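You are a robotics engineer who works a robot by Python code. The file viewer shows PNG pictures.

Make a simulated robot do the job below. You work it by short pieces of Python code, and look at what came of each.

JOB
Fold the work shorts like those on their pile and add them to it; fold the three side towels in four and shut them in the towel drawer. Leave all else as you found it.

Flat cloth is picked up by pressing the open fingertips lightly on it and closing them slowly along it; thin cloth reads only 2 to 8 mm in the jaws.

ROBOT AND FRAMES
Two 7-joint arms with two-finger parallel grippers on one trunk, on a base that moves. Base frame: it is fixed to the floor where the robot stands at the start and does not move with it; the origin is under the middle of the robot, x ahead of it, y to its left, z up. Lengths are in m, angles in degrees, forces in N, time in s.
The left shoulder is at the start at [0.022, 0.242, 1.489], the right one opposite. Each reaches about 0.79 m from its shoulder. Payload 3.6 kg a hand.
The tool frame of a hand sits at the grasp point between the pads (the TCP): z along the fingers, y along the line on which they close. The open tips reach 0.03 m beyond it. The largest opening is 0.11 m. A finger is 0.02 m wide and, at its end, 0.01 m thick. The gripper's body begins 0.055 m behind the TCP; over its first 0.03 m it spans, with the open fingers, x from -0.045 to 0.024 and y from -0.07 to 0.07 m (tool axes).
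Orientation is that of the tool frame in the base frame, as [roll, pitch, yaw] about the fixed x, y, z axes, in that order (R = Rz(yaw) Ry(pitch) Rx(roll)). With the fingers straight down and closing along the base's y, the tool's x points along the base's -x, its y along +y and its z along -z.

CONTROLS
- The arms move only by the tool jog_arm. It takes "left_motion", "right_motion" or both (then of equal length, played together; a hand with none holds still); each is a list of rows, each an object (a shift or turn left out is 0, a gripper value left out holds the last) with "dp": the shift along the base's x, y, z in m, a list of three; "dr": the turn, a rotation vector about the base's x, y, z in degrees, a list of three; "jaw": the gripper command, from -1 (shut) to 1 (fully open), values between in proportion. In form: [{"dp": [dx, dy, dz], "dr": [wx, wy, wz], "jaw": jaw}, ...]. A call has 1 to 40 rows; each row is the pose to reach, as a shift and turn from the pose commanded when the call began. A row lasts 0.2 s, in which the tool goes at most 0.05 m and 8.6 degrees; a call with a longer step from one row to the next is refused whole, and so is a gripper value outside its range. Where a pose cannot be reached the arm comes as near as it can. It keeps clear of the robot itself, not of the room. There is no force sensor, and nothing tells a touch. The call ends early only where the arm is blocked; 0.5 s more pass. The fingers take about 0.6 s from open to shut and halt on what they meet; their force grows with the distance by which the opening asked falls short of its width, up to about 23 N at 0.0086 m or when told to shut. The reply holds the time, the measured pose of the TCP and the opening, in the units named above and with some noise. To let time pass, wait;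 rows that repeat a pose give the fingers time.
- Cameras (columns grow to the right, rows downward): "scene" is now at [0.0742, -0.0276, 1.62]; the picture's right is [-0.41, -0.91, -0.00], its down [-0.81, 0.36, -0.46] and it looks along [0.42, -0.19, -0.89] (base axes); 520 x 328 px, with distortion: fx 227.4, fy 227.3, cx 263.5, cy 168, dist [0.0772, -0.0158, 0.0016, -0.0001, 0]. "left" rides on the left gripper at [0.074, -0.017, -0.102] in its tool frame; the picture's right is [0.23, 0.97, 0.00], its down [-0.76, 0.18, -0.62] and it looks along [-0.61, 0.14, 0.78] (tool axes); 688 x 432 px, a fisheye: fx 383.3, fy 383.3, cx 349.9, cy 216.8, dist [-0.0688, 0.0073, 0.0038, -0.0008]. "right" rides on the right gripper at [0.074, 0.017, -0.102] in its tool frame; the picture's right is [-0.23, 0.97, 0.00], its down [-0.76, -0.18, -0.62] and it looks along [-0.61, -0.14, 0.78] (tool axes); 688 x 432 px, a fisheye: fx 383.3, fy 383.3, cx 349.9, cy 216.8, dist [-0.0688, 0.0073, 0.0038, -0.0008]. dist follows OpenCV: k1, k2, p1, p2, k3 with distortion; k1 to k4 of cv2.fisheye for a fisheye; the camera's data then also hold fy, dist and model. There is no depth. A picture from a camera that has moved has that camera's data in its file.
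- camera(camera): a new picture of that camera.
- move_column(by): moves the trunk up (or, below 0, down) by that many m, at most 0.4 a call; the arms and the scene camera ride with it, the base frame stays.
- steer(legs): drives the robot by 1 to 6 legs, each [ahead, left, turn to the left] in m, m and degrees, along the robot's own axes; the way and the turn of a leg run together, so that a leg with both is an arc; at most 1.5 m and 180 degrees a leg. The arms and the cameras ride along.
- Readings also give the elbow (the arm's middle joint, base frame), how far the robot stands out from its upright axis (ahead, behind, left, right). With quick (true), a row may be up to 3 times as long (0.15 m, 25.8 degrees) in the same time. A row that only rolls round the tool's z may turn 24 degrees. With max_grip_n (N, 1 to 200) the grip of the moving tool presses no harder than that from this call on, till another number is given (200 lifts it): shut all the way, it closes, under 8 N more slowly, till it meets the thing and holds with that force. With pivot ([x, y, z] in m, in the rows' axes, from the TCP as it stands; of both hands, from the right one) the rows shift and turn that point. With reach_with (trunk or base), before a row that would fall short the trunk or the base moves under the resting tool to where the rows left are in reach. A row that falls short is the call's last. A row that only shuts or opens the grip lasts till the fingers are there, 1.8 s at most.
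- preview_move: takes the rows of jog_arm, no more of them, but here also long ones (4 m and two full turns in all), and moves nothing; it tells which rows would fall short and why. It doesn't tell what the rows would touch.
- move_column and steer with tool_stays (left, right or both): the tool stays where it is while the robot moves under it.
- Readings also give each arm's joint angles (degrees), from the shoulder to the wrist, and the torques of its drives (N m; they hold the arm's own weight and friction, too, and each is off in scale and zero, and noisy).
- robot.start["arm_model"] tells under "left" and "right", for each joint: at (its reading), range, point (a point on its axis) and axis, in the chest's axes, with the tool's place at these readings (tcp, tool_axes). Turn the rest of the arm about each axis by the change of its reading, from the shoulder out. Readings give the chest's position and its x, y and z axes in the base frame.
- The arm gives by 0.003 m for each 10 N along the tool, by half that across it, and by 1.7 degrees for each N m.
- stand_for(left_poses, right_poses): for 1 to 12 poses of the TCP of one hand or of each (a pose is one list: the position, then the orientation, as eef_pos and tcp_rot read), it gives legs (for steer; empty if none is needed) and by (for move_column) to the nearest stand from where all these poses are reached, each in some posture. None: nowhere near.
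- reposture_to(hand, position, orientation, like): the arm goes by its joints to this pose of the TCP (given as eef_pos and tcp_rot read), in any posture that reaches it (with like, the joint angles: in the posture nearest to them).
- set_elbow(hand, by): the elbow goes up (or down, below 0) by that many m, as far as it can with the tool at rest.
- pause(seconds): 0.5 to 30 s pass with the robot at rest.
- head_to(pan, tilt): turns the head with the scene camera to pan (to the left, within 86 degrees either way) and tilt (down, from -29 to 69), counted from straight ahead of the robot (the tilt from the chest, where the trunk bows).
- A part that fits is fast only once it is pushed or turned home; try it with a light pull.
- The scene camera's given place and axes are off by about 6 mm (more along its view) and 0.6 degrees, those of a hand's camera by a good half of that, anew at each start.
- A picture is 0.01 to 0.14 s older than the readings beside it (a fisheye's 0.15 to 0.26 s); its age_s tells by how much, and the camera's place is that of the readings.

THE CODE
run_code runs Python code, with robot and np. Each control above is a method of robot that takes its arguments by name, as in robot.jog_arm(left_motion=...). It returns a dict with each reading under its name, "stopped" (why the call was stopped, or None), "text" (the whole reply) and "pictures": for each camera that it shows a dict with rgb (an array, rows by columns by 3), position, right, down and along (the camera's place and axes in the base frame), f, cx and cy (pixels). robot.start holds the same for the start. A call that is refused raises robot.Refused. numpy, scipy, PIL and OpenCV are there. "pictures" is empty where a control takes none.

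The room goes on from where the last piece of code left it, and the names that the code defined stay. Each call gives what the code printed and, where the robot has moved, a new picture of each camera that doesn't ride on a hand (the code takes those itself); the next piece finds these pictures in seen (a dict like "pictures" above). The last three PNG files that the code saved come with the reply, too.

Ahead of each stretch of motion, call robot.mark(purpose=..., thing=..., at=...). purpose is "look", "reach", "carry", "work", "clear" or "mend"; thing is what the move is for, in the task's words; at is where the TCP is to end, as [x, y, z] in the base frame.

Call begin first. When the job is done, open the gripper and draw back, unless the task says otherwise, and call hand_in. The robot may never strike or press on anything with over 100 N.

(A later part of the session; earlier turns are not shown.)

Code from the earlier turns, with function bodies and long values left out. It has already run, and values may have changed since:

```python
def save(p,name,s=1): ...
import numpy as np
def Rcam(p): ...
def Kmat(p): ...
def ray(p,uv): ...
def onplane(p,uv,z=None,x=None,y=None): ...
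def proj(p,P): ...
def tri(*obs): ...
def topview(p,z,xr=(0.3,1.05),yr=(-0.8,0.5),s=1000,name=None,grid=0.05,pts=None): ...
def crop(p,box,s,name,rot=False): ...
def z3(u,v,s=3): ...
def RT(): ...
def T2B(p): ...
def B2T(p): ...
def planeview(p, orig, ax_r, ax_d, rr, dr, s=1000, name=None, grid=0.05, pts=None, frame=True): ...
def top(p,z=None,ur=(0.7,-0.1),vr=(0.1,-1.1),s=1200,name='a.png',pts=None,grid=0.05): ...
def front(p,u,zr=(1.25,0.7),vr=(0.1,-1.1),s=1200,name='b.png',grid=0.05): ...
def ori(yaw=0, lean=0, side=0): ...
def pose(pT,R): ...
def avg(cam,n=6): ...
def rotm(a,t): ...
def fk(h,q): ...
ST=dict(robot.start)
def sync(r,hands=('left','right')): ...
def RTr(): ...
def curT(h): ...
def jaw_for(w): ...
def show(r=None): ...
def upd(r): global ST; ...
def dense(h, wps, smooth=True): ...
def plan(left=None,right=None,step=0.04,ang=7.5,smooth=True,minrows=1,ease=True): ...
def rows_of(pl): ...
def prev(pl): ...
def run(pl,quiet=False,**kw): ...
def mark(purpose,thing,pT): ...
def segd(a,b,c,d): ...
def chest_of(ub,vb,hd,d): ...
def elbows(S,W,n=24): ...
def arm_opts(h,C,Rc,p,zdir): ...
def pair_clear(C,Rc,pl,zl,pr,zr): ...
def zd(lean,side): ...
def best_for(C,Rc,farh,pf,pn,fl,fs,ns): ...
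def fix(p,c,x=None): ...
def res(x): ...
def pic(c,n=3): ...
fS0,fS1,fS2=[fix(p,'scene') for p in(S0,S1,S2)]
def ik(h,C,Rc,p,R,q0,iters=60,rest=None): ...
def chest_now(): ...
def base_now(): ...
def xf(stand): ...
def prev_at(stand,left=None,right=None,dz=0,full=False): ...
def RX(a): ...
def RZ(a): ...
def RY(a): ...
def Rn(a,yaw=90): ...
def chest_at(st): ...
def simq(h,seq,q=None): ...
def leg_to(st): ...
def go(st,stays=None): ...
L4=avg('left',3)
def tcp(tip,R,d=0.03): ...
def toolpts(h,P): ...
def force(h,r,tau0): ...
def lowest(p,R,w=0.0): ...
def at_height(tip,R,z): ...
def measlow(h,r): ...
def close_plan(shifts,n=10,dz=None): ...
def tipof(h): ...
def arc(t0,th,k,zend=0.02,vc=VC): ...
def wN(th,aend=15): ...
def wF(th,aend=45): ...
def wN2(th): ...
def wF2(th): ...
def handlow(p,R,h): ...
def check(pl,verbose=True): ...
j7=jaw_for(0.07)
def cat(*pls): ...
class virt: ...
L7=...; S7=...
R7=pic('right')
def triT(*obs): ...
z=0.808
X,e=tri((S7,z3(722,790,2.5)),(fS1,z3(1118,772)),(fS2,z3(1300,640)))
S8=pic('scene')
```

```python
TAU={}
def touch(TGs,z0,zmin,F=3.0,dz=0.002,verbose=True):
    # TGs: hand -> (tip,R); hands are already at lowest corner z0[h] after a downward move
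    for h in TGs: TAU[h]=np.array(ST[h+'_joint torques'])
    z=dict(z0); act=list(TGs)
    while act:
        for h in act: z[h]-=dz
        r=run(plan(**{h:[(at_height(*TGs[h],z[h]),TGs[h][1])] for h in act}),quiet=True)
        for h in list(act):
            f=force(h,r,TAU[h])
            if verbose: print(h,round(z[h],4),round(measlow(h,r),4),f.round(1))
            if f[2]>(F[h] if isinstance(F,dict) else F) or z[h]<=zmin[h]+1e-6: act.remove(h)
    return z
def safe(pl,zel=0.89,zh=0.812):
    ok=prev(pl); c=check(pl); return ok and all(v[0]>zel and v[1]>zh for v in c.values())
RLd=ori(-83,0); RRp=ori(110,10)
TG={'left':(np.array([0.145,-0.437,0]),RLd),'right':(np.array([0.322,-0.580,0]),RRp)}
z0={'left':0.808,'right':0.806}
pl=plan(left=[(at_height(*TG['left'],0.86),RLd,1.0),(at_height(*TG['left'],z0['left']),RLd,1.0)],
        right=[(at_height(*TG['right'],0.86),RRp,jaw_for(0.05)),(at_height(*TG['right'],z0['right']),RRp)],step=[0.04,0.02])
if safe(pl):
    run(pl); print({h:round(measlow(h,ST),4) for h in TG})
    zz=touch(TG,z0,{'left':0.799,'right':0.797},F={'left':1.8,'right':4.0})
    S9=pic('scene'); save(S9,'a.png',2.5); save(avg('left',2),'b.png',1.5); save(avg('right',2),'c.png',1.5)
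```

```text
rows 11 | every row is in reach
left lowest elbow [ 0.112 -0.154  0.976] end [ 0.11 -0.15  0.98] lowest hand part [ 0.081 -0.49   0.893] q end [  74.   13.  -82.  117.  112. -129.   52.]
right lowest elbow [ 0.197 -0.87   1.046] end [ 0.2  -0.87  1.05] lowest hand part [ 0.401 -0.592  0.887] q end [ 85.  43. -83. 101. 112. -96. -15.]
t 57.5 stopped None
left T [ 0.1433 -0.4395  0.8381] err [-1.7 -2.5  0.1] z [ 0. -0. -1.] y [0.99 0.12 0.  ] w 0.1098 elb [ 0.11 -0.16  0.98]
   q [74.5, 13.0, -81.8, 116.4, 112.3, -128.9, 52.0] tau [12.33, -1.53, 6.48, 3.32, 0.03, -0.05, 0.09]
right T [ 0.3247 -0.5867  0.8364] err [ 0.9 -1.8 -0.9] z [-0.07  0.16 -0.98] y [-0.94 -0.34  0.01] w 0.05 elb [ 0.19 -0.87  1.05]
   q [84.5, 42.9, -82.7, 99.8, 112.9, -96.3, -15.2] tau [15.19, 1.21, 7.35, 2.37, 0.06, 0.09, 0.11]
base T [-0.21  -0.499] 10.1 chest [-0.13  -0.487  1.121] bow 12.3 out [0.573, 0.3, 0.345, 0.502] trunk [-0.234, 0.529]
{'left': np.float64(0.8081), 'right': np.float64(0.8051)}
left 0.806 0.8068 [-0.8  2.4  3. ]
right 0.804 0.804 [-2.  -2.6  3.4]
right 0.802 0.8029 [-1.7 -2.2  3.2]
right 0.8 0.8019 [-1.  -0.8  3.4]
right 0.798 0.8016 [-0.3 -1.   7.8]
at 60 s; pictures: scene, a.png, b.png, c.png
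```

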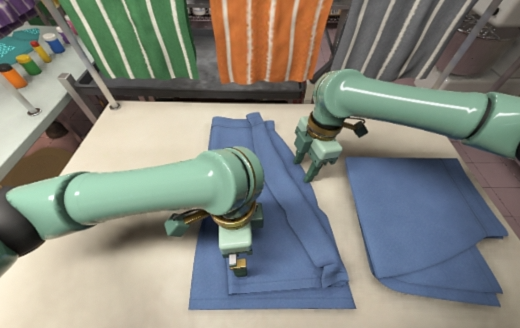

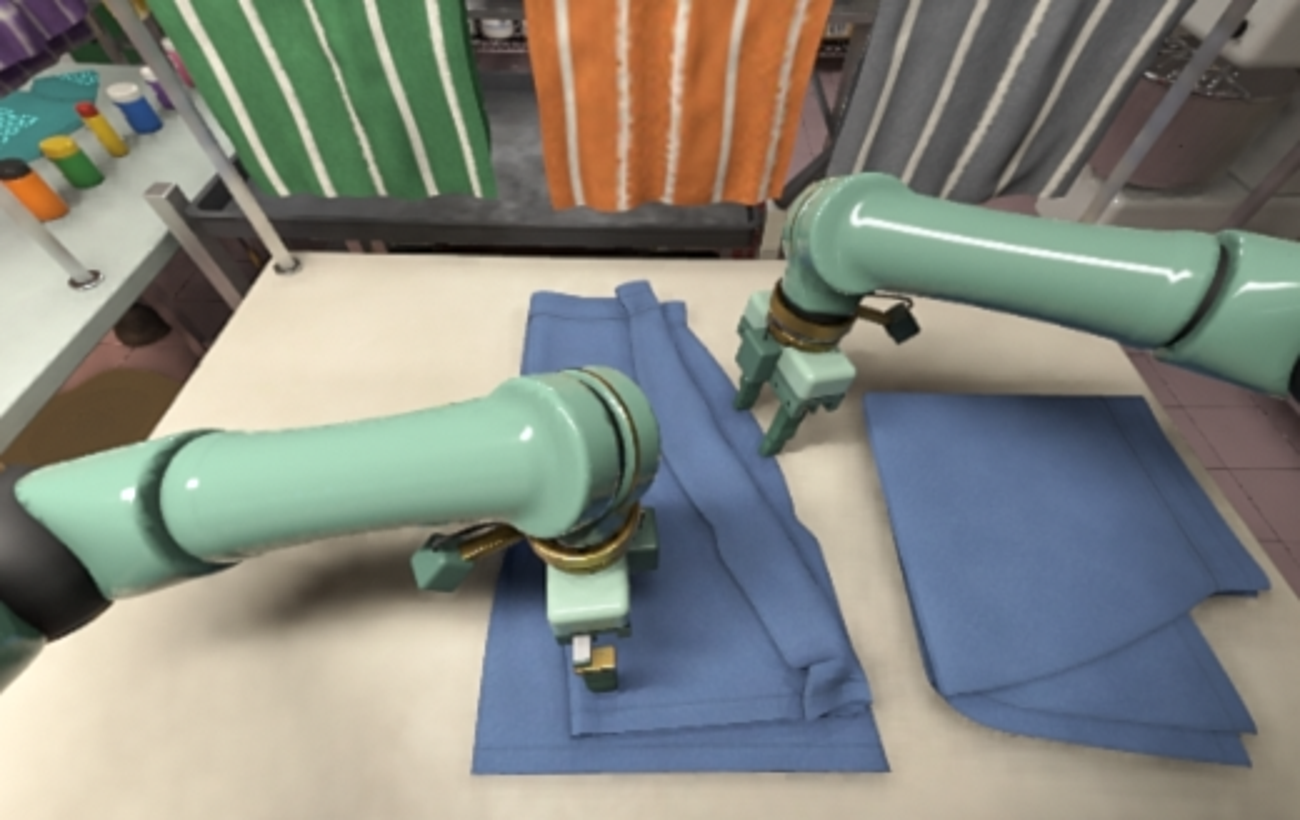

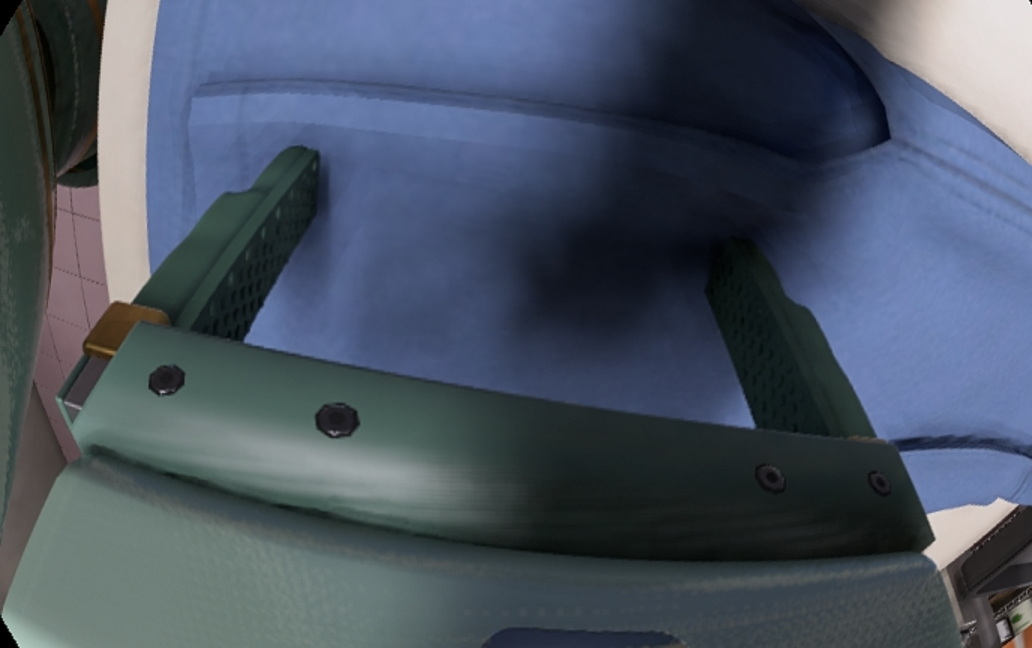

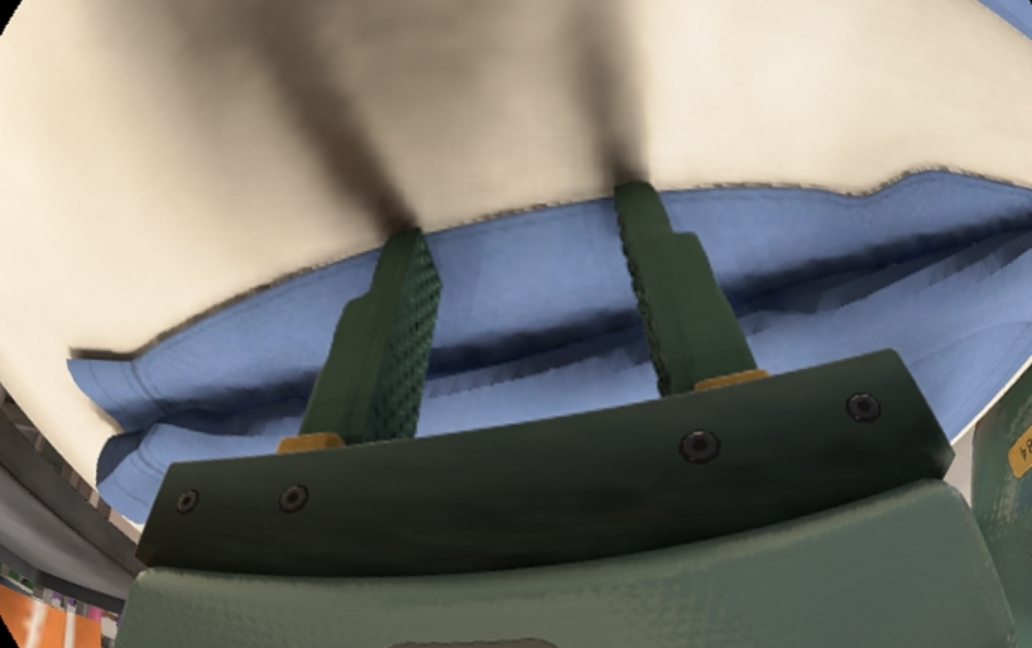

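```python
piv=np.array([0.5,-0.33,0]); c0=np.array([0.145,-0.437,0])
def rotp(a): return piv+RZ(a).apply(c0-piv)
zq=0.8025
pl=cat(plan(left=[(at_height(c0,RLd,zq),RLd)]),)
r=run(pl,quiet=True); print(measlow('left',r),force('left',r,TAU['left']).round(1))
pl=plan(left=[(at_height(rotp(a)+[-0.004*a/-8,0,0],RZ(a)*RLd,zq),RZ(a)*RLd) for a in(-4,-8)],step=0.008)
r=run(pl); print(measlow('left',r),force('left',r,TAU['left']).round(1))
S9=pic('scene'); save(S9,'a.png',2.5); save(avg('left',2),'b.png',1.5); top(S9,z=0.806,ur=(0.6,-0.05),vr=(-0.15,-0.8),s=1400,name='c.png')
```

```text
0.8051825924089424 [-1.   3.   8.7]
t 62.0 stopped None
left T [ 0.1286 -0.3901  0.8342] err [-1.  -3.6  1.7] z [ 0. -0. -1.] y [ 1.   -0.02  0.  ] w 0.1098 elb [ 0.09 -0.11  0.97]
   q [71.6, 22.5, -79.8, 124.8, 112.2, -130.5, 43.1] tau [9.6, 1.24, 3.51, 2.71, 0.28, -0.32, 0.03]
right T [ 0.3243 -0.5867  0.8329] err [ 0.5 -1.8  3.6] z [-0.06  0.17 -0.98] y [-0.94 -0.34 -0.  ] w 0.0495 elb [ 0.19 -0.87  1.04]
   q [83.8, 43.0, -82.6, 99.9, 111.7, -95.4, -15.6] tau [12.32, 1.13, 5.67, 0.83, -0.14, -0.2, 0.09]
base T [-0.21  -0.499] 10.1 chest [-0.131 -0.487  1.122] bow 12.3 out [0.572, 0.3, 0.396, 0.502] trunk [-0.234, 0.529]
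0.8041722575589446 [ 3.2 -5.6  7.4]
at 62 s; pictures: scene, a.png, b.png, c.png
```

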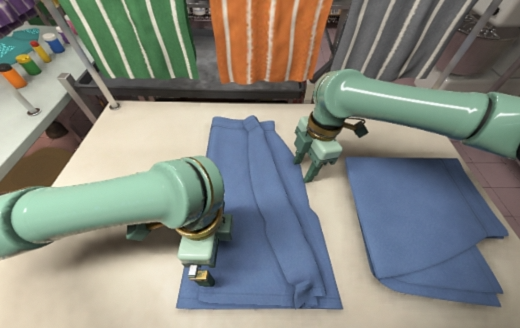

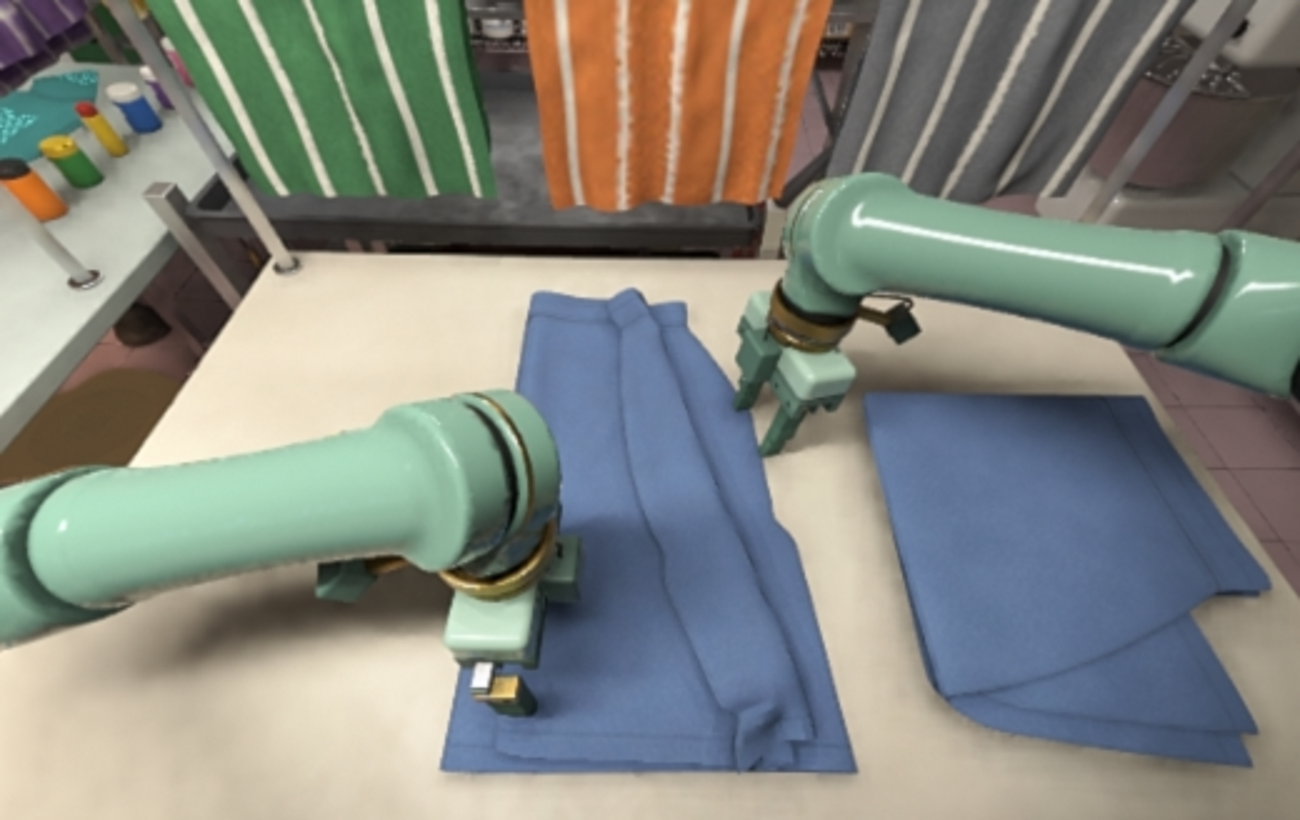

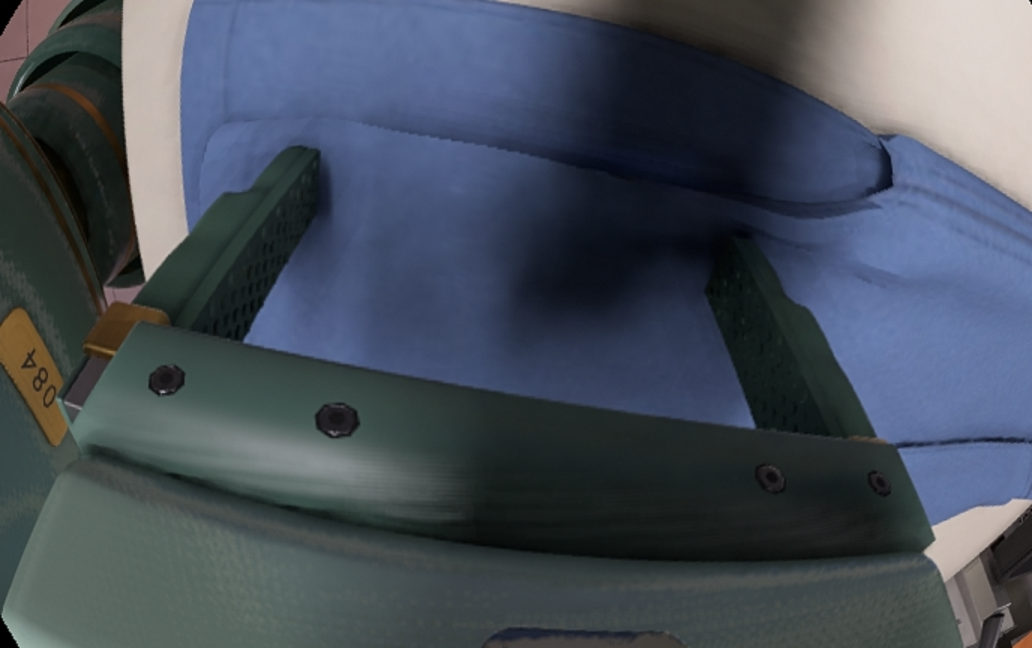

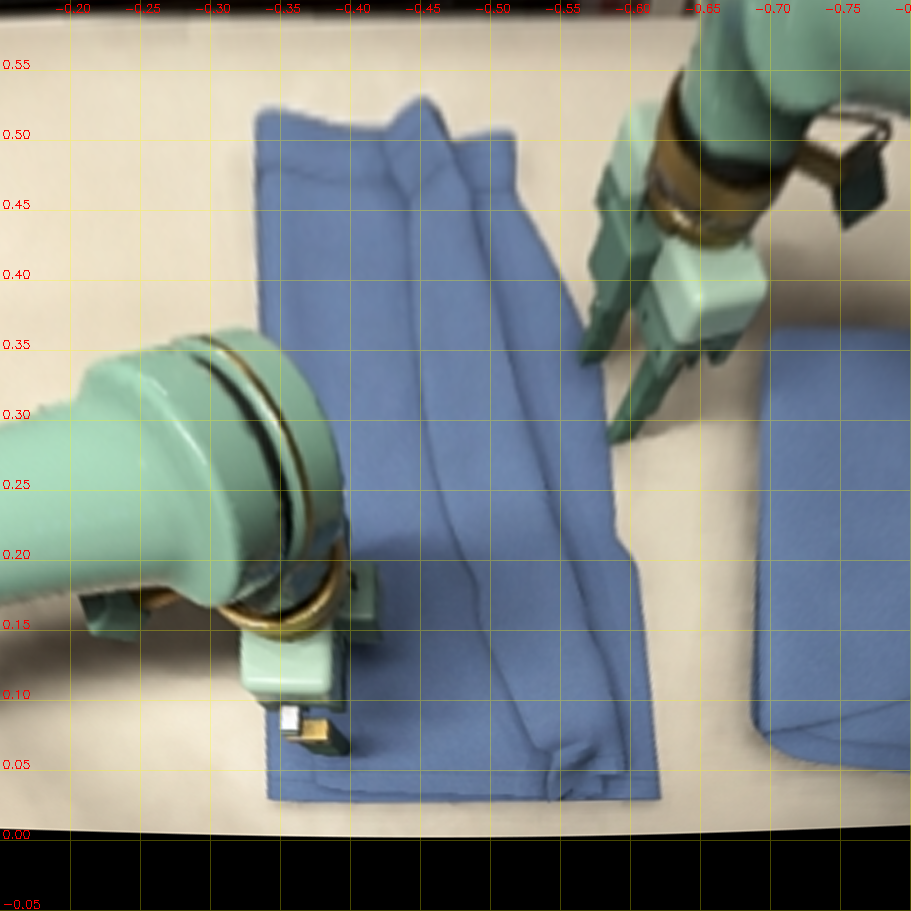

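```python
RRp=ori(107,3); tp=np.array([0.205,-0.580,0])
p,R=curT('right')
pl=plan(right=[(p+[-0.01,-0.003,0.03],R),(at_height(tp,RRp,0.83),RRp),(at_height(tp,RRp,0.7985),RRp)],step=[0.03,0.04,0.015])
if safe(pl):
    r=run(pl,quiet=True); print(measlow('right',r))
    p,R=curT('left')
    r=run(plan(left=[(p+[-0.002,0.034,0.0008],RZ(-2)*R)],step=0.008)); print(measlow('left',r))
    S9=pic('scene'); save(avg('right',2),'a.png',1.5); save(avg('left',2),'b.png',1.5); top(S9,z=0.806,ur=(0.6,-0.05),vr=(-0.15,-0.8),s=1400,name='c.png')
```

```text
rows 7 | every row is in reach
right lowest elbow [ 0.191 -0.879  1.048] end [ 0.19 -0.88  1.05] lowest hand part [ 0.28  -0.587  0.883] q end [  86.   45.  -92.  126.  104. -100.   16.]
0.801703111760366
t 65.5 stopped None
left T [ 0.1252 -0.3549  0.8356] err [-2.4 -2.3  2.3] z [ 0. -0. -1.] y [ 1.   -0.05  0.  ] w 0.1098 elb [ 0.07 -0.07  0.97]
   q [70.3, 29.5, -77.6, 128.6, 111.8, -129.5, 37.2] tau [9.99, 1.24, 4.89, 2.63, 0.03, -0.39, 0.03]
right T [ 0.2065 -0.5823  0.8322] err [ 1.1 -0.8  3.2] z [-0.02  0.05 -1.  ] y [-0.96 -0.29  0.  ] w 0.0496 elb [ 0.19 -0.88  1.05]
   q [86.5, 45.2, -91.9, 126.4, 104.9, -100.1, 15.5] tau [9.92, 0.76, 4.47, 1.05, -0.24, -0.14, 0.05]
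base T [-0.21  -0.499] 10.1 chest [-0.132 -0.487  1.122] bow 12.3 out [0.453, 0.3, 0.435, 0.505] trunk [-0.234, 0.529]
0.8055375339840749
at 66 s; pictures: scene, a.png, b.png, c.png
```

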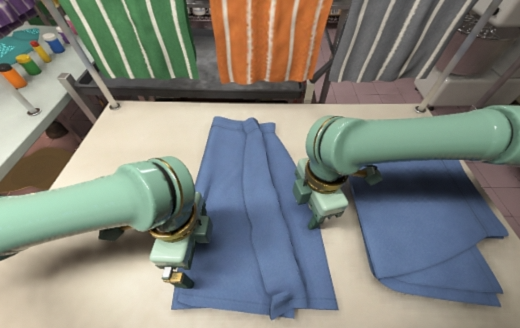

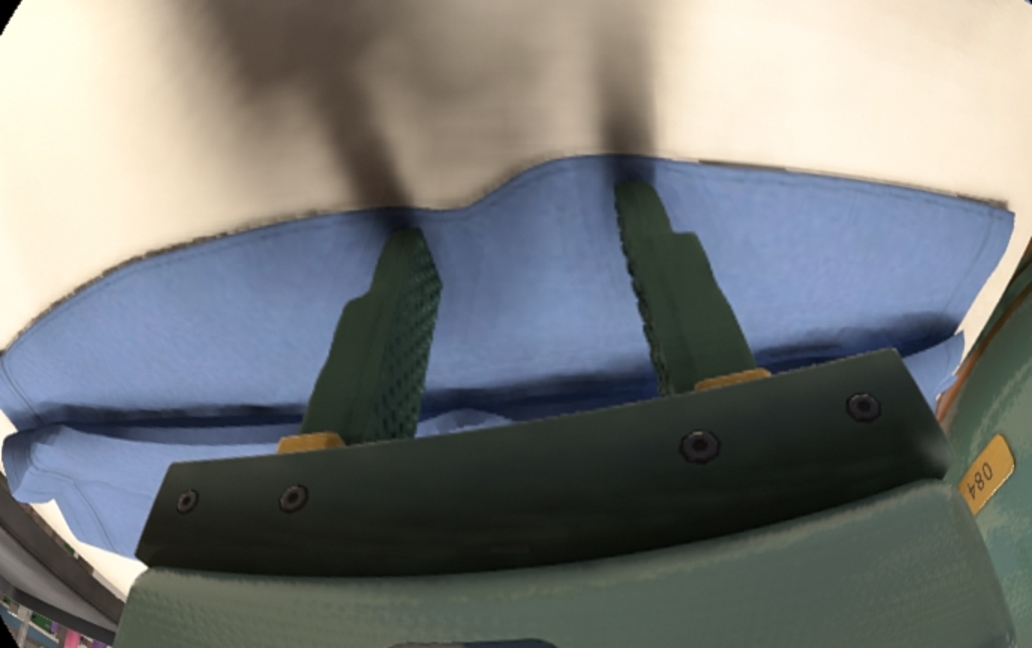

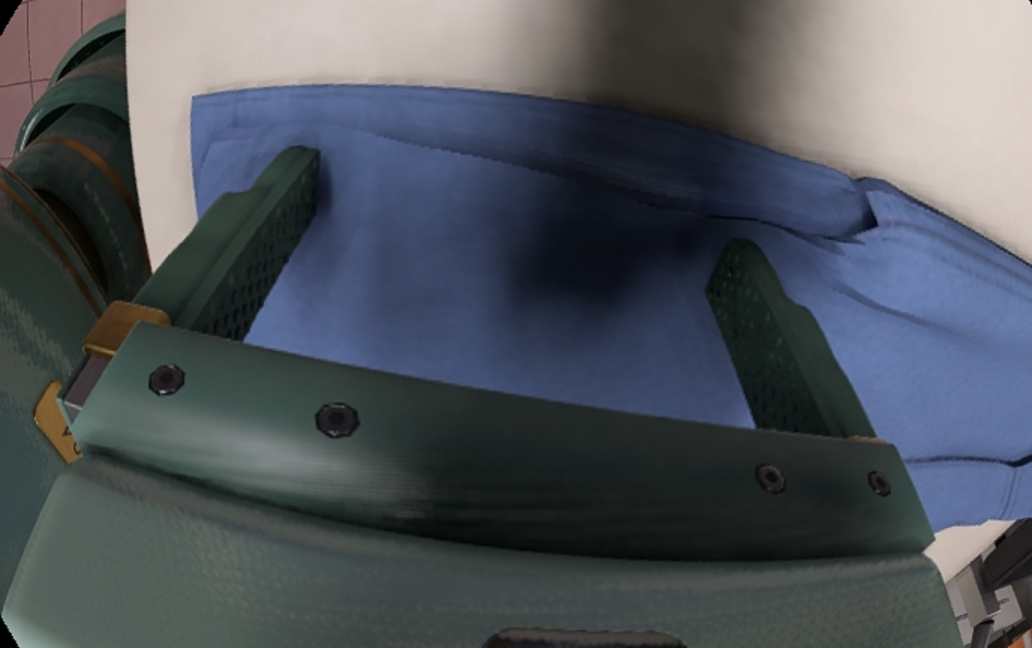

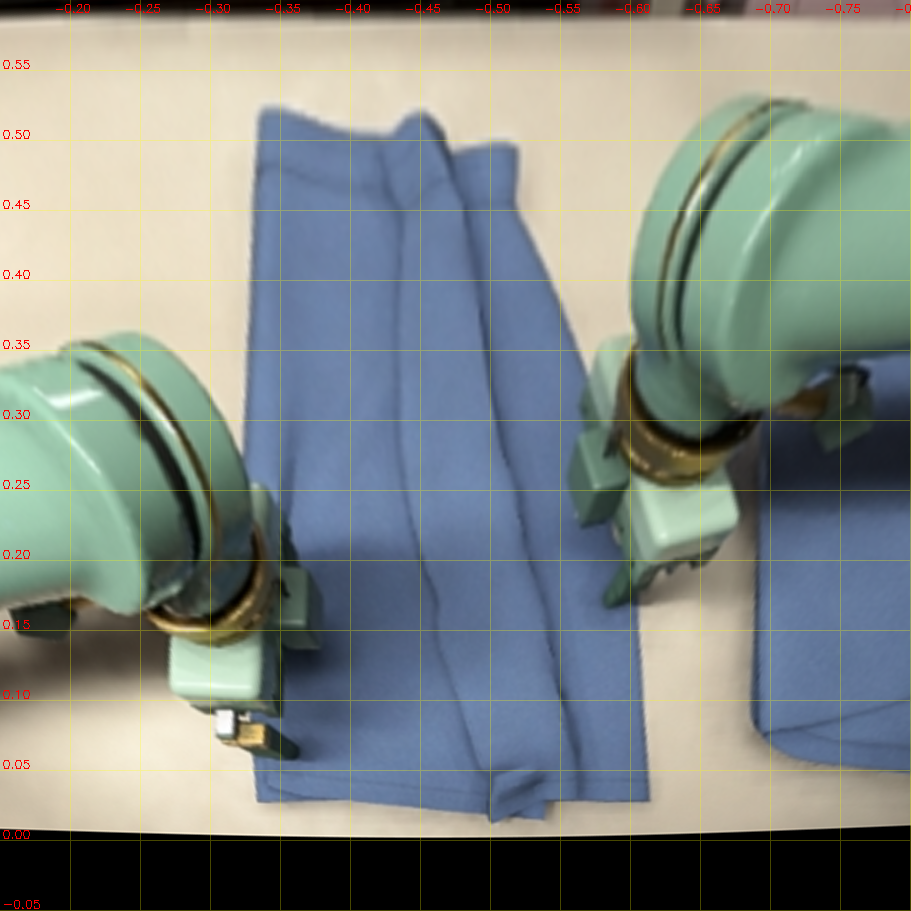

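```python
RS=ori(97,0); zs=0.8075
p,R=curT('right')
a=np.array([0.305,-0.412,0]); b=np.array([0.33,-0.60,0])
p1=plan(right=[(p+[0,0,0.04],R),(at_height(a+[-0.01,-0.02,0],RS,0.85),RS,1.0),(at_height(a,RS,zs),RS)],step=[0.03,0.04,0.02])
with virt(p1): p2=plan(right=[(at_height(b,RS,zs),RS),(at_height(b+[0,-0.025,0],RS,0.86),RS)],step=[0.018,0.03],smooth=False)
pl=cat(p1,p2)
if safe(pl):
    mark('mend','work shorts, folded-back side edge',pl['right'][-1][0])
    r=run(pl)
    S9=pic('scene'); save(avg('right',2),'a.png',1.5); save(S9,'b.png',2.5); top(S9,z=0.806,ur=(0.6,-0.05),vr=(-0.15,-0.8),s=1400,name='c.png')
```

```text
rows 24 | every row is in reach
right lowest elbow [ 0.235 -0.691  1.057] end [ 0.2  -0.88  1.09] lowest hand part [ 0.369 -0.359  0.892] q end [  96.   46.  -88.  104.  119. -107.    5.]
t 70.9 stopped None
left T [ 0.1257 -0.3544  0.8355] err [-1.9 -1.9  2.2] z [ 0. -0. -1.] y [ 1.   -0.05  0.  ] w 0.1098 elb [ 0.07 -0.08  0.97]
   q [70.4, 29.5, -77.7, 128.6, 111.9, -129.6, 37.3] tau [10.32, 0.34, 4.91, 2.57, -0.04, -0.21, 0.07]
right T [ 0.3294 -0.6258  0.8899] err [-0.6 -0.8 -0.1] z [-0.01  0.   -1.  ] y [-0.99 -0.13  0.01] w 0.1098 elb [ 0.2  -0.88  1.09]
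   q [96.4, 46.2, -88.9, 104.3, 119.5, -106.7, 4.7] tau [14.89, -0.11, 7.13, 0.26, 0.07, -0.09, 0.11]
base T [-0.21  -0.499] 10.1 chest [-0.131 -0.487  1.122] bow 12.3 out [0.579, 0.3, 0.434, 0.512] trunk [-0.234, 0.529]
at 71 s; pictures: scene, a.png, b.png, c.png
```

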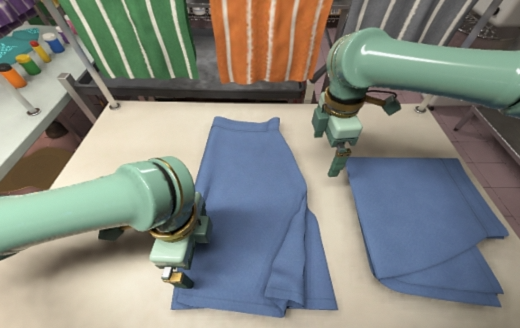

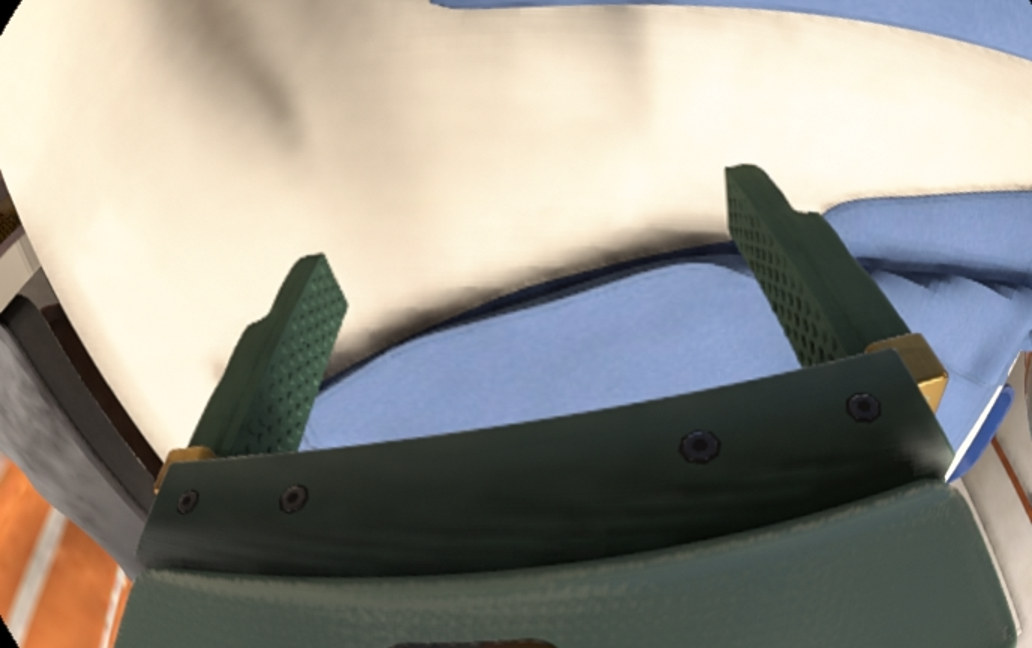

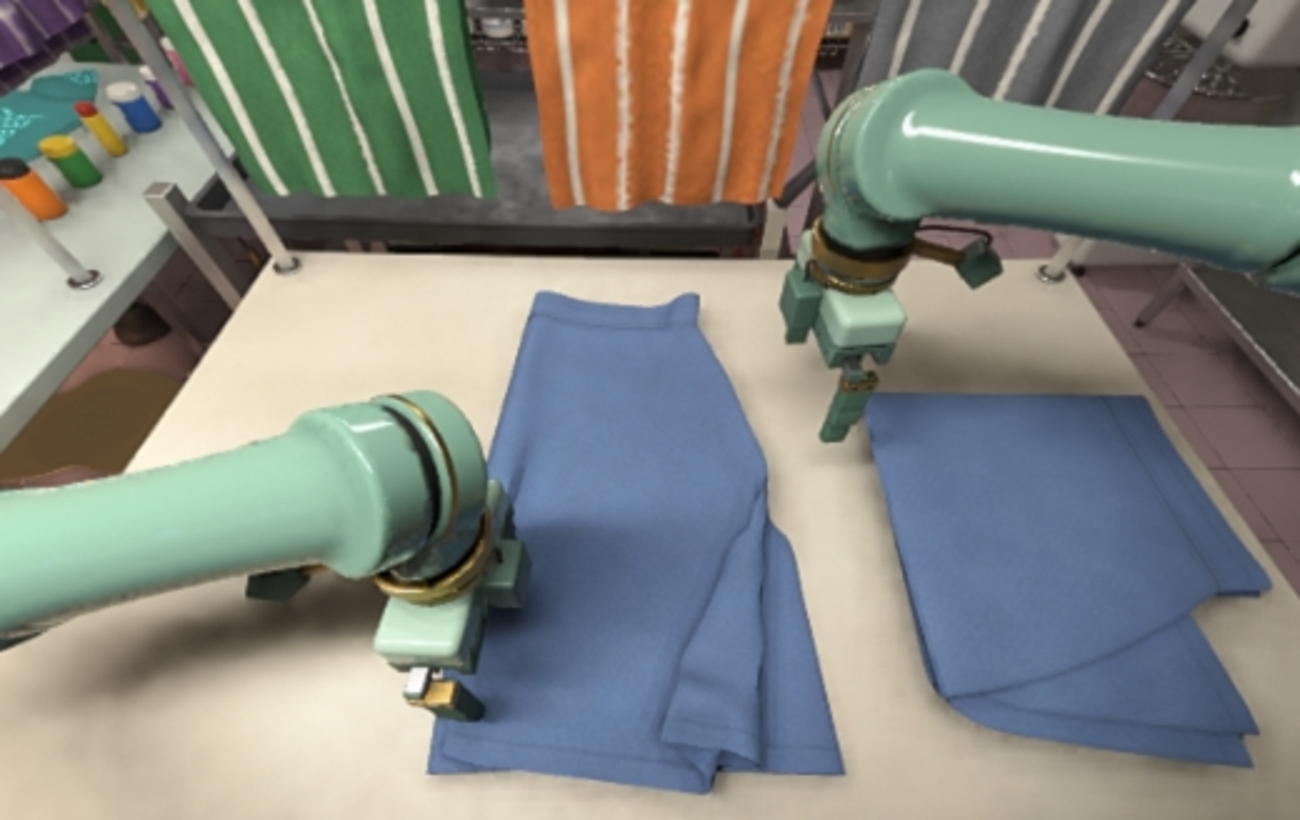

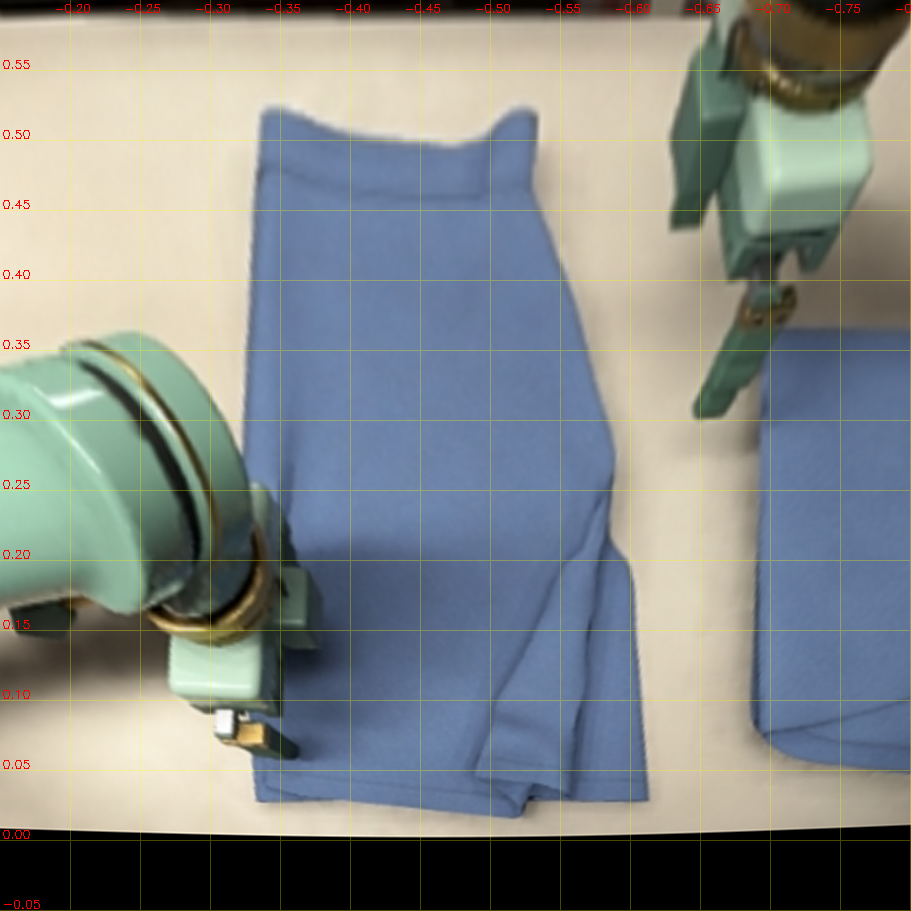

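```python
RS=ori(90,10); zs=0.806
p,R=curT('right')
a=np.array([0.098,-0.468,0]); b=np.array([0.098,-0.632,0])
p1=plan(right=[(at_height(a+[0.01,-0.03,0],RS,0.85),RS,j7),(at_height(a,RS,zs),RS)],step=[0.04,0.02])
with virt(p1): p2=plan(right=[(at_height(b,RS,zs),RS),(at_height(b+[0.02,-0.01,0],RS,0.86),RS)],step=[0.018,0.03],smooth=False)
pl=cat(p1,p2)
if safe(pl):
    mark('mend','work shorts, pleat at the hem corner',pl['right'][-1][0])
    r=run(pl)
    S9=pic('scene'); save(avg('right',2),'a.png',1.5); save(S9,'b.png',2.5); top(S9,z=0.806,ur=(0.6,-0.05),vr=(-0.15,-0.8),s=1400,name='c.png')
```

```text
rows 24 | right hand would fall short: row 16, 17, 18, 19, 20, 21, 22, 23, 24 (row 16: joint 4 at its end (1 is at the shoulder); short by 0.005 m and 0.0 degrees; the last pose is in reach with the trunk moved by 0.1 m; with reach_with the robot looks for a place from which the rows are in reach)
right lowest elbow [ 0.231 -0.763  1.042] end [ 0.15 -0.91  1.23] lowest hand part [ 0.168 -0.506  0.887] q end [ 140.   49. -145.  142.  106.  -55.   13.]
at 71 s; pictures: scene
```

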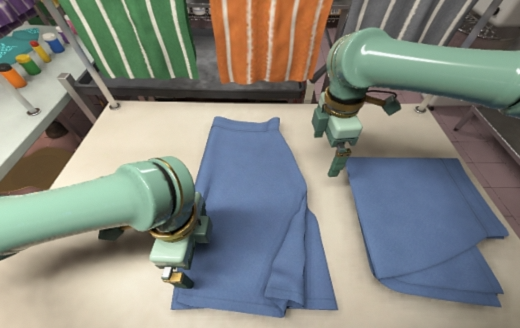

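```python
a=np.array([0.10,-0.468,0]); b=np.array([0.105,-0.632,0])
p1=plan(right=[(at_height(a+[0.01,-0.03,0],RS,0.85),RS,j7),(at_height(a,RS,zs),RS)],step=[0.04,0.02])
wp=[(at_height(a+(b-a)*f,ori(90,10-26*f),zs),ori(90,10-26*f)) for f in(0.2,0.385,0.6,0.8,1)]+[(at_height(b+[0.05,-0.005,0],ori(90,-14),0.86),ori(90,-14))]
with virt(p1): p2=plan(right=wp,step=[0.018]*5+[0.03],smooth=False)
pl=cat(p1,p2)
if safe(pl):
    mark('mend','work shorts, pleat at the hem corner',pl['right'][-1][0])
    r=run(pl)
    S9=pic('scene'); save(avg('right',2),'a.png',1.5); save(S9,'b.png',2.5); top(S9,z=0.806,ur=(0.6,-0.05),vr=(-0.15,-0.8),s=1400,name='c.png')
```

```text
rows 23 | every row is in reach
right lowest elbow [ 0.231 -0.764  1.042] end [ 0.21 -0.86  1.14] lowest hand part [ 0.175 -0.565  0.878] q end [ 110.   41. -108.  139.  124. -110.   52.]
t 76.1 stopped None
left T [ 0.1264 -0.3547  0.8356] err [-1.2 -2.1  2.3] z [ 0. -0. -1.] y [ 1.   -0.05  0.  ] w 0.1097 elb [ 0.07 -0.08  0.97]
   q [70.3, 29.5, -77.7, 128.5, 111.9, -129.6, 37.2] tau [10.02, 0.29, 4.95, 2.56, -0.03, -0.16, 0.06]
right T [ 0.1566 -0.632   0.892 ] err [ 1.6 -2.3  0.5] z [-0.01 -0.24 -0.97] y [-1.   -0.    0.01] w 0.0694 elb [ 0.21 -0.86  1.14]
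   q [109.6, 42.0, -107.2, 138.5, 124.3, -110.9, 51.8] tau [10.88, -0.52, 5.13, 0.52, -0.01, -0.16, 0.1]
base T [-0.21  -0.499] 10.1 chest [-0.131 -0.487  1.122] bow 12.3 out [0.424, 0.3, 0.434, 0.499] trunk [-0.234, 0.529]
at 76 s; pictures: scene, a.png, b.png, c.png
```

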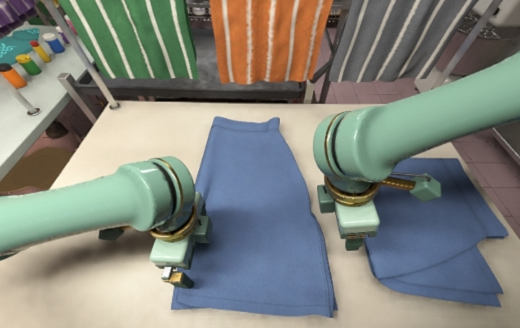

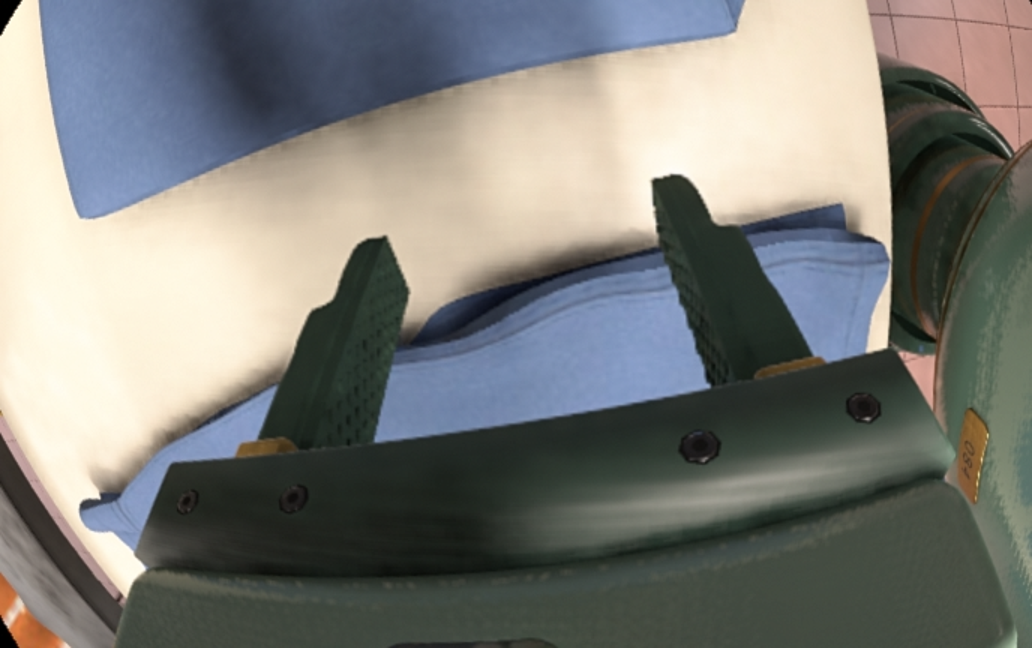

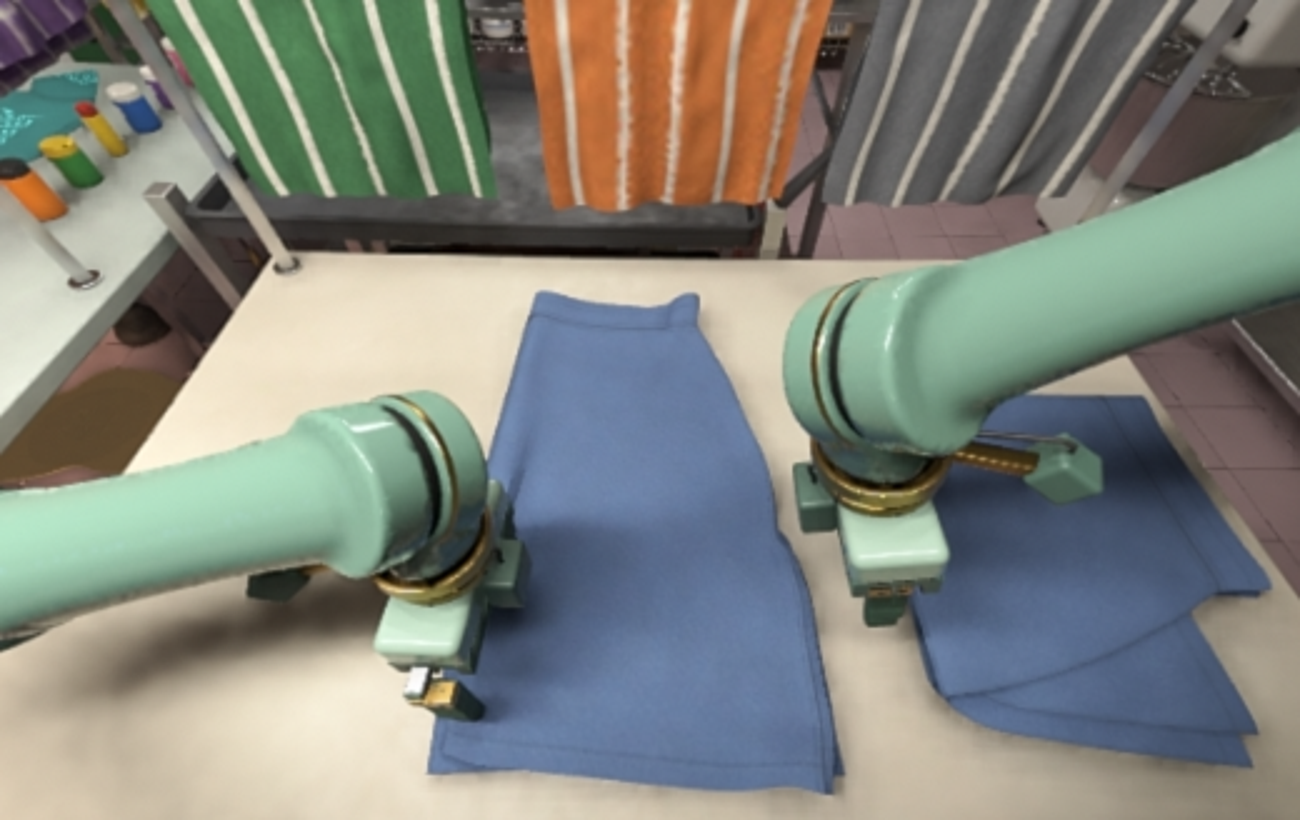

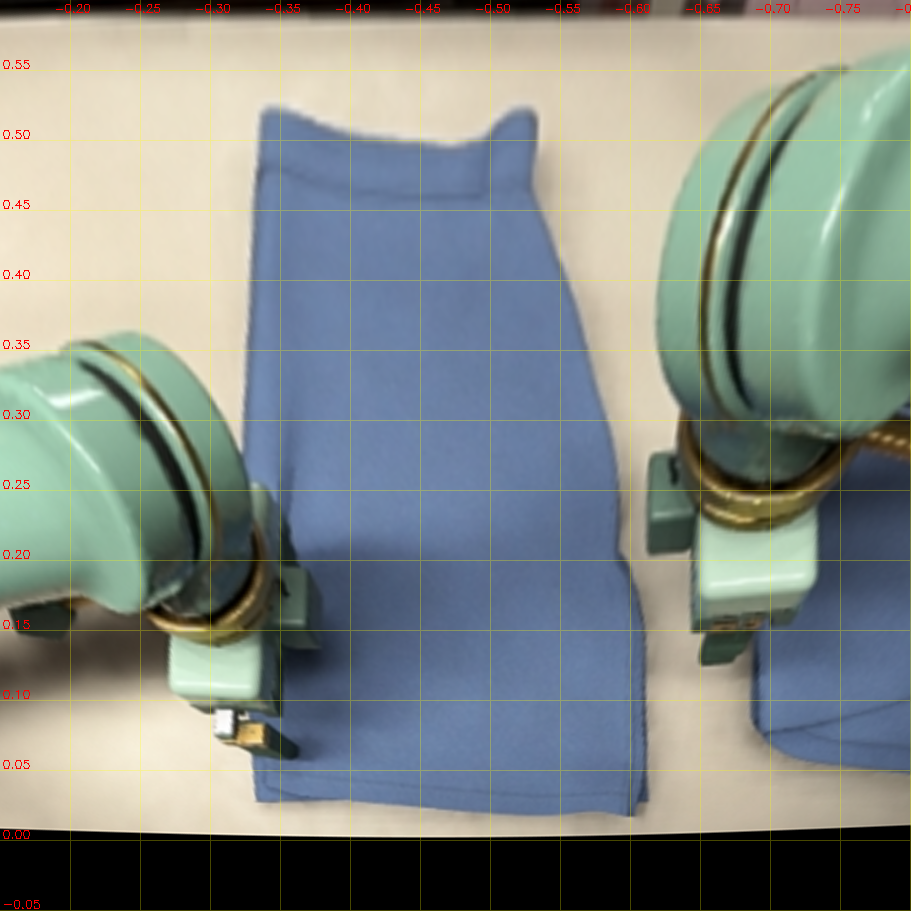

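```python
top(fix(L4,'left'),z=0.07,ur=(0.2,-0.7),vr=(0.1,-0.9),s=800,name='a.png')
# hand poses for the cross fold
RA={'left':ori(-93,0),'right':ori(87,0)}
tipA={'left':np.array([0.246,-0.360,0.804]),'right':np.array([0.236,-0.565,0.804])}
mid=(tipA['left']+tipA['right'])/2
def carry(h,c,rot,lean=0):
    # c: where the middle of the two tips goes; rot: turn about z; lean: wrist toward +v
    R=RX(-lean)*RZ(rot)*RA[h]; t=np.array(c)+RZ(rot).apply(tipA[h]-mid); return (tcp(t,R),R)
def seq(h,ll):
    return [carry(h,[0.215,-0.95,1.09],-87,ll[0]),carry(h,[0.215,-0.84,0.96],-87,ll[1]),carry(h,[0.215,-0.71,0.85],-87,ll[2])]
b=tuple(base_now())
for st in [(-0.27,-0.74,-25),(-0.26,-0.72,-30),(-0.27,-0.78,-15)]:
  for llL,llR in(((35,35,35),(0,5,20)),((20,20,20),(0,0,0))):
    f=xf(st)
    W={h:[carry(h,mid,0),carry(h,[0.22,-0.47,1.09],-15,0)]+[f(*w) for w in seq(h,llL if h=='left' else llR)] for h in RA}
    print(st,llL,prev_at(b,W['left'],W['right']))
```

```text
(-0.27, -0.74, -25) (35, 35, 35) right hand would fall short: row 5 (row 5: joint 2 at its end (1 is at the shoulder); short by 0.064 m and 6.0 degrees
(-0.27, -0.74, -25) (20, 20, 20) every row is in reach
(-0.26, -0.72, -30) (35, 35, 35) right hand would fall short: row 5 (row 5: joint 2 at its end (1 is at the shoulder); short by 0.074 m and 7.0 degrees
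(-0.26, -0.72, -30) (20, 20, 20) every row is in reach
(-0.27, -0.78, -15) (35, 35, 35) right hand would fall short: row 5 (row 5: joint 2 at its end (1 is at the shoulder); short by 0.041 m and 4.0 degrees
(-0.27, -0.78, -15) (20, 20, 20) every row is in reach
at 76 s; pictures: scene, a.png
```

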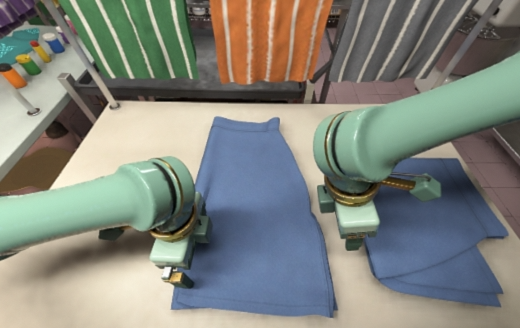

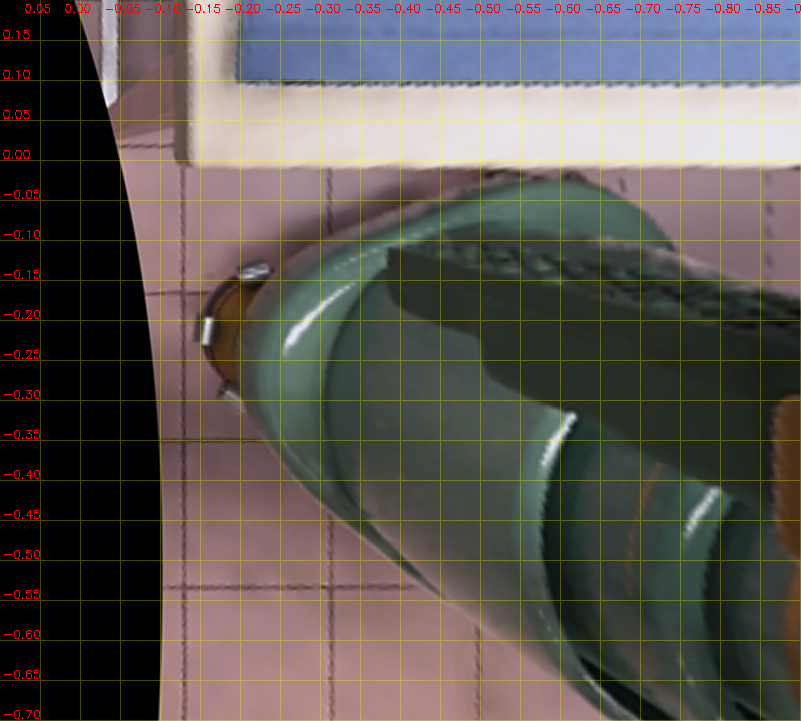

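```python
def seq(h,ll):
    return [carry(h,[0.215,-0.975,1.06],-87,ll[0]),carry(h,[0.215,-0.845,0.95],-87,ll[1]),carry(h,[0.215,-0.715,0.85],-87,ll[2])]
for st in [(-0.25,-0.68,-10),(-0.25,-0.70,-15),(-0.26,-0.66,-18),(-0.24,-0.72,-8)]:
  for llL,llR in(((45,40,35),(0,10,25)),):
    f=xf(st)
    W={h:[carry(h,mid,0),carry(h,[0.24,-0.47,1.09],-25,15 if h=='left' else 0)]+[f(*w) for w in seq(h,llL if h=='left' else llR)] for h in RA}
    print(st,llL,prev_at(b,W['left'],W['right']))
```

```text
(-0.25, -0.68, -10) (45, 40, 35) every row is in reach
(-0.25, -0.7, -15) (45, 40, 35) every row is in reach
(-0.26, -0.66, -18) (45, 40, 35) every row is in reach
(-0.24, -0.72, -8) (45, 40, 35) every row is in reach
at 76 s; pictures: scene
```

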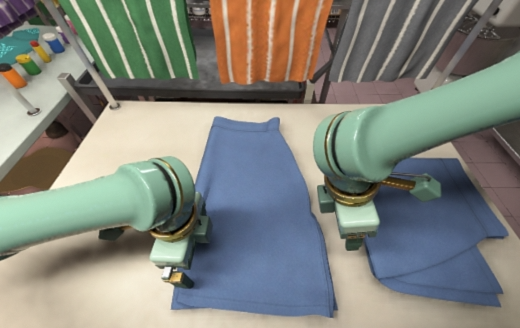

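```python
j8=jaw_for(0.08); zq=0.801
p,R=curT('left')
pl=plan(left=[(p+[0.015,0,0.035],R,1.0),(at_height(tipA['left'],RA['left'],0.835),RA['left'],j8),(at_height(tipA['left'],RA['left'],zq),RA['left'])],
        right=[(curT('right')[0]+[0.02,0.015,0],ori(89,-10)),(at_height(tipA['right'],RA['right'],0.835),RA['right'],j8),(at_height(tipA['right'],RA['right'],zq),RA['right'])],step=[0.03,0.04,0.012])
if safe(pl):
    mark('reach','work shorts, crotch line',pl['left'][-1][0])
    r=run(pl,quiet=True); print({h:round(measlow(h,r),4) for h in RA})
    mark('work','work shorts, pinch all layers',pl['left'][-1][0])
    r=run(close_plan({'left':[0,0,0.0005],'right':[0,0,0.0005]},n=12)); print({h:round(measlow(h,r),4) for h in RA})
    S9=pic('scene'); save(avg('left',2),'a.png',1.5); save(avg('right',2),'b.png',1.5); save(S9,'c.png',2.5)
```

```text
rows 9 | every row is in reach
left lowest elbow [ 0.091 -0.122  0.966] end [ 0.09 -0.12  0.97] lowest hand part [ 0.174 -0.401  0.886] q end [  70.   20.  -68.  101.  109. -131.   16.]
right lowest elbow [ 0.211 -0.849  1.07 ] end [ 0.21 -0.85  1.07] lowest hand part [ 0.308 -0.524  0.886] q end [ 92.  39. -98. 118. 106. -98.  34.]
{'left': np.float64(0.8046), 'right': np.float64(0.8049)}
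t 82.7 stopped None
left T [ 0.2441 -0.3615  0.8347] err [-1.9 -1.5  3.2] z [ 0.01 -0.   -1.  ] y [ 1.   -0.05  0.01] w 0.0098 elb [ 0.09 -0.12  0.97]
   q [71.1, 19.8, -69.0, 101.8, 109.7, -130.4, 17.3] tau [11.86, 0.69, 5.48, 2.4, -0.41, -0.33, 0.02]
right T [ 0.2361 -0.5651  0.8351] err [ 0.1 -0.1  3.6] z [ 0.  0. -1.] y [-1.    0.05 -0.  ] w 0.0076 elb [ 0.21 -0.85  1.08]
   q [93.5, 39.4, -97.9, 118.8, 107.2, -97.9, 33.3] tau [10.29, 1.06, 4.38, 0.62, -0.25, -0.28, 0.01]
base T [-0.21  -0.499] 10.1 chest [-0.133 -0.486  1.121] bow 12.3 out [0.528, 0.3, 0.387, 0.482] trunk [-0.234, 0.529]
{'left': np.float64(0.8046), 'right': np.float64(0.8051)}
at 83 s; pictures: scene, a.png, b.png, c.png
```

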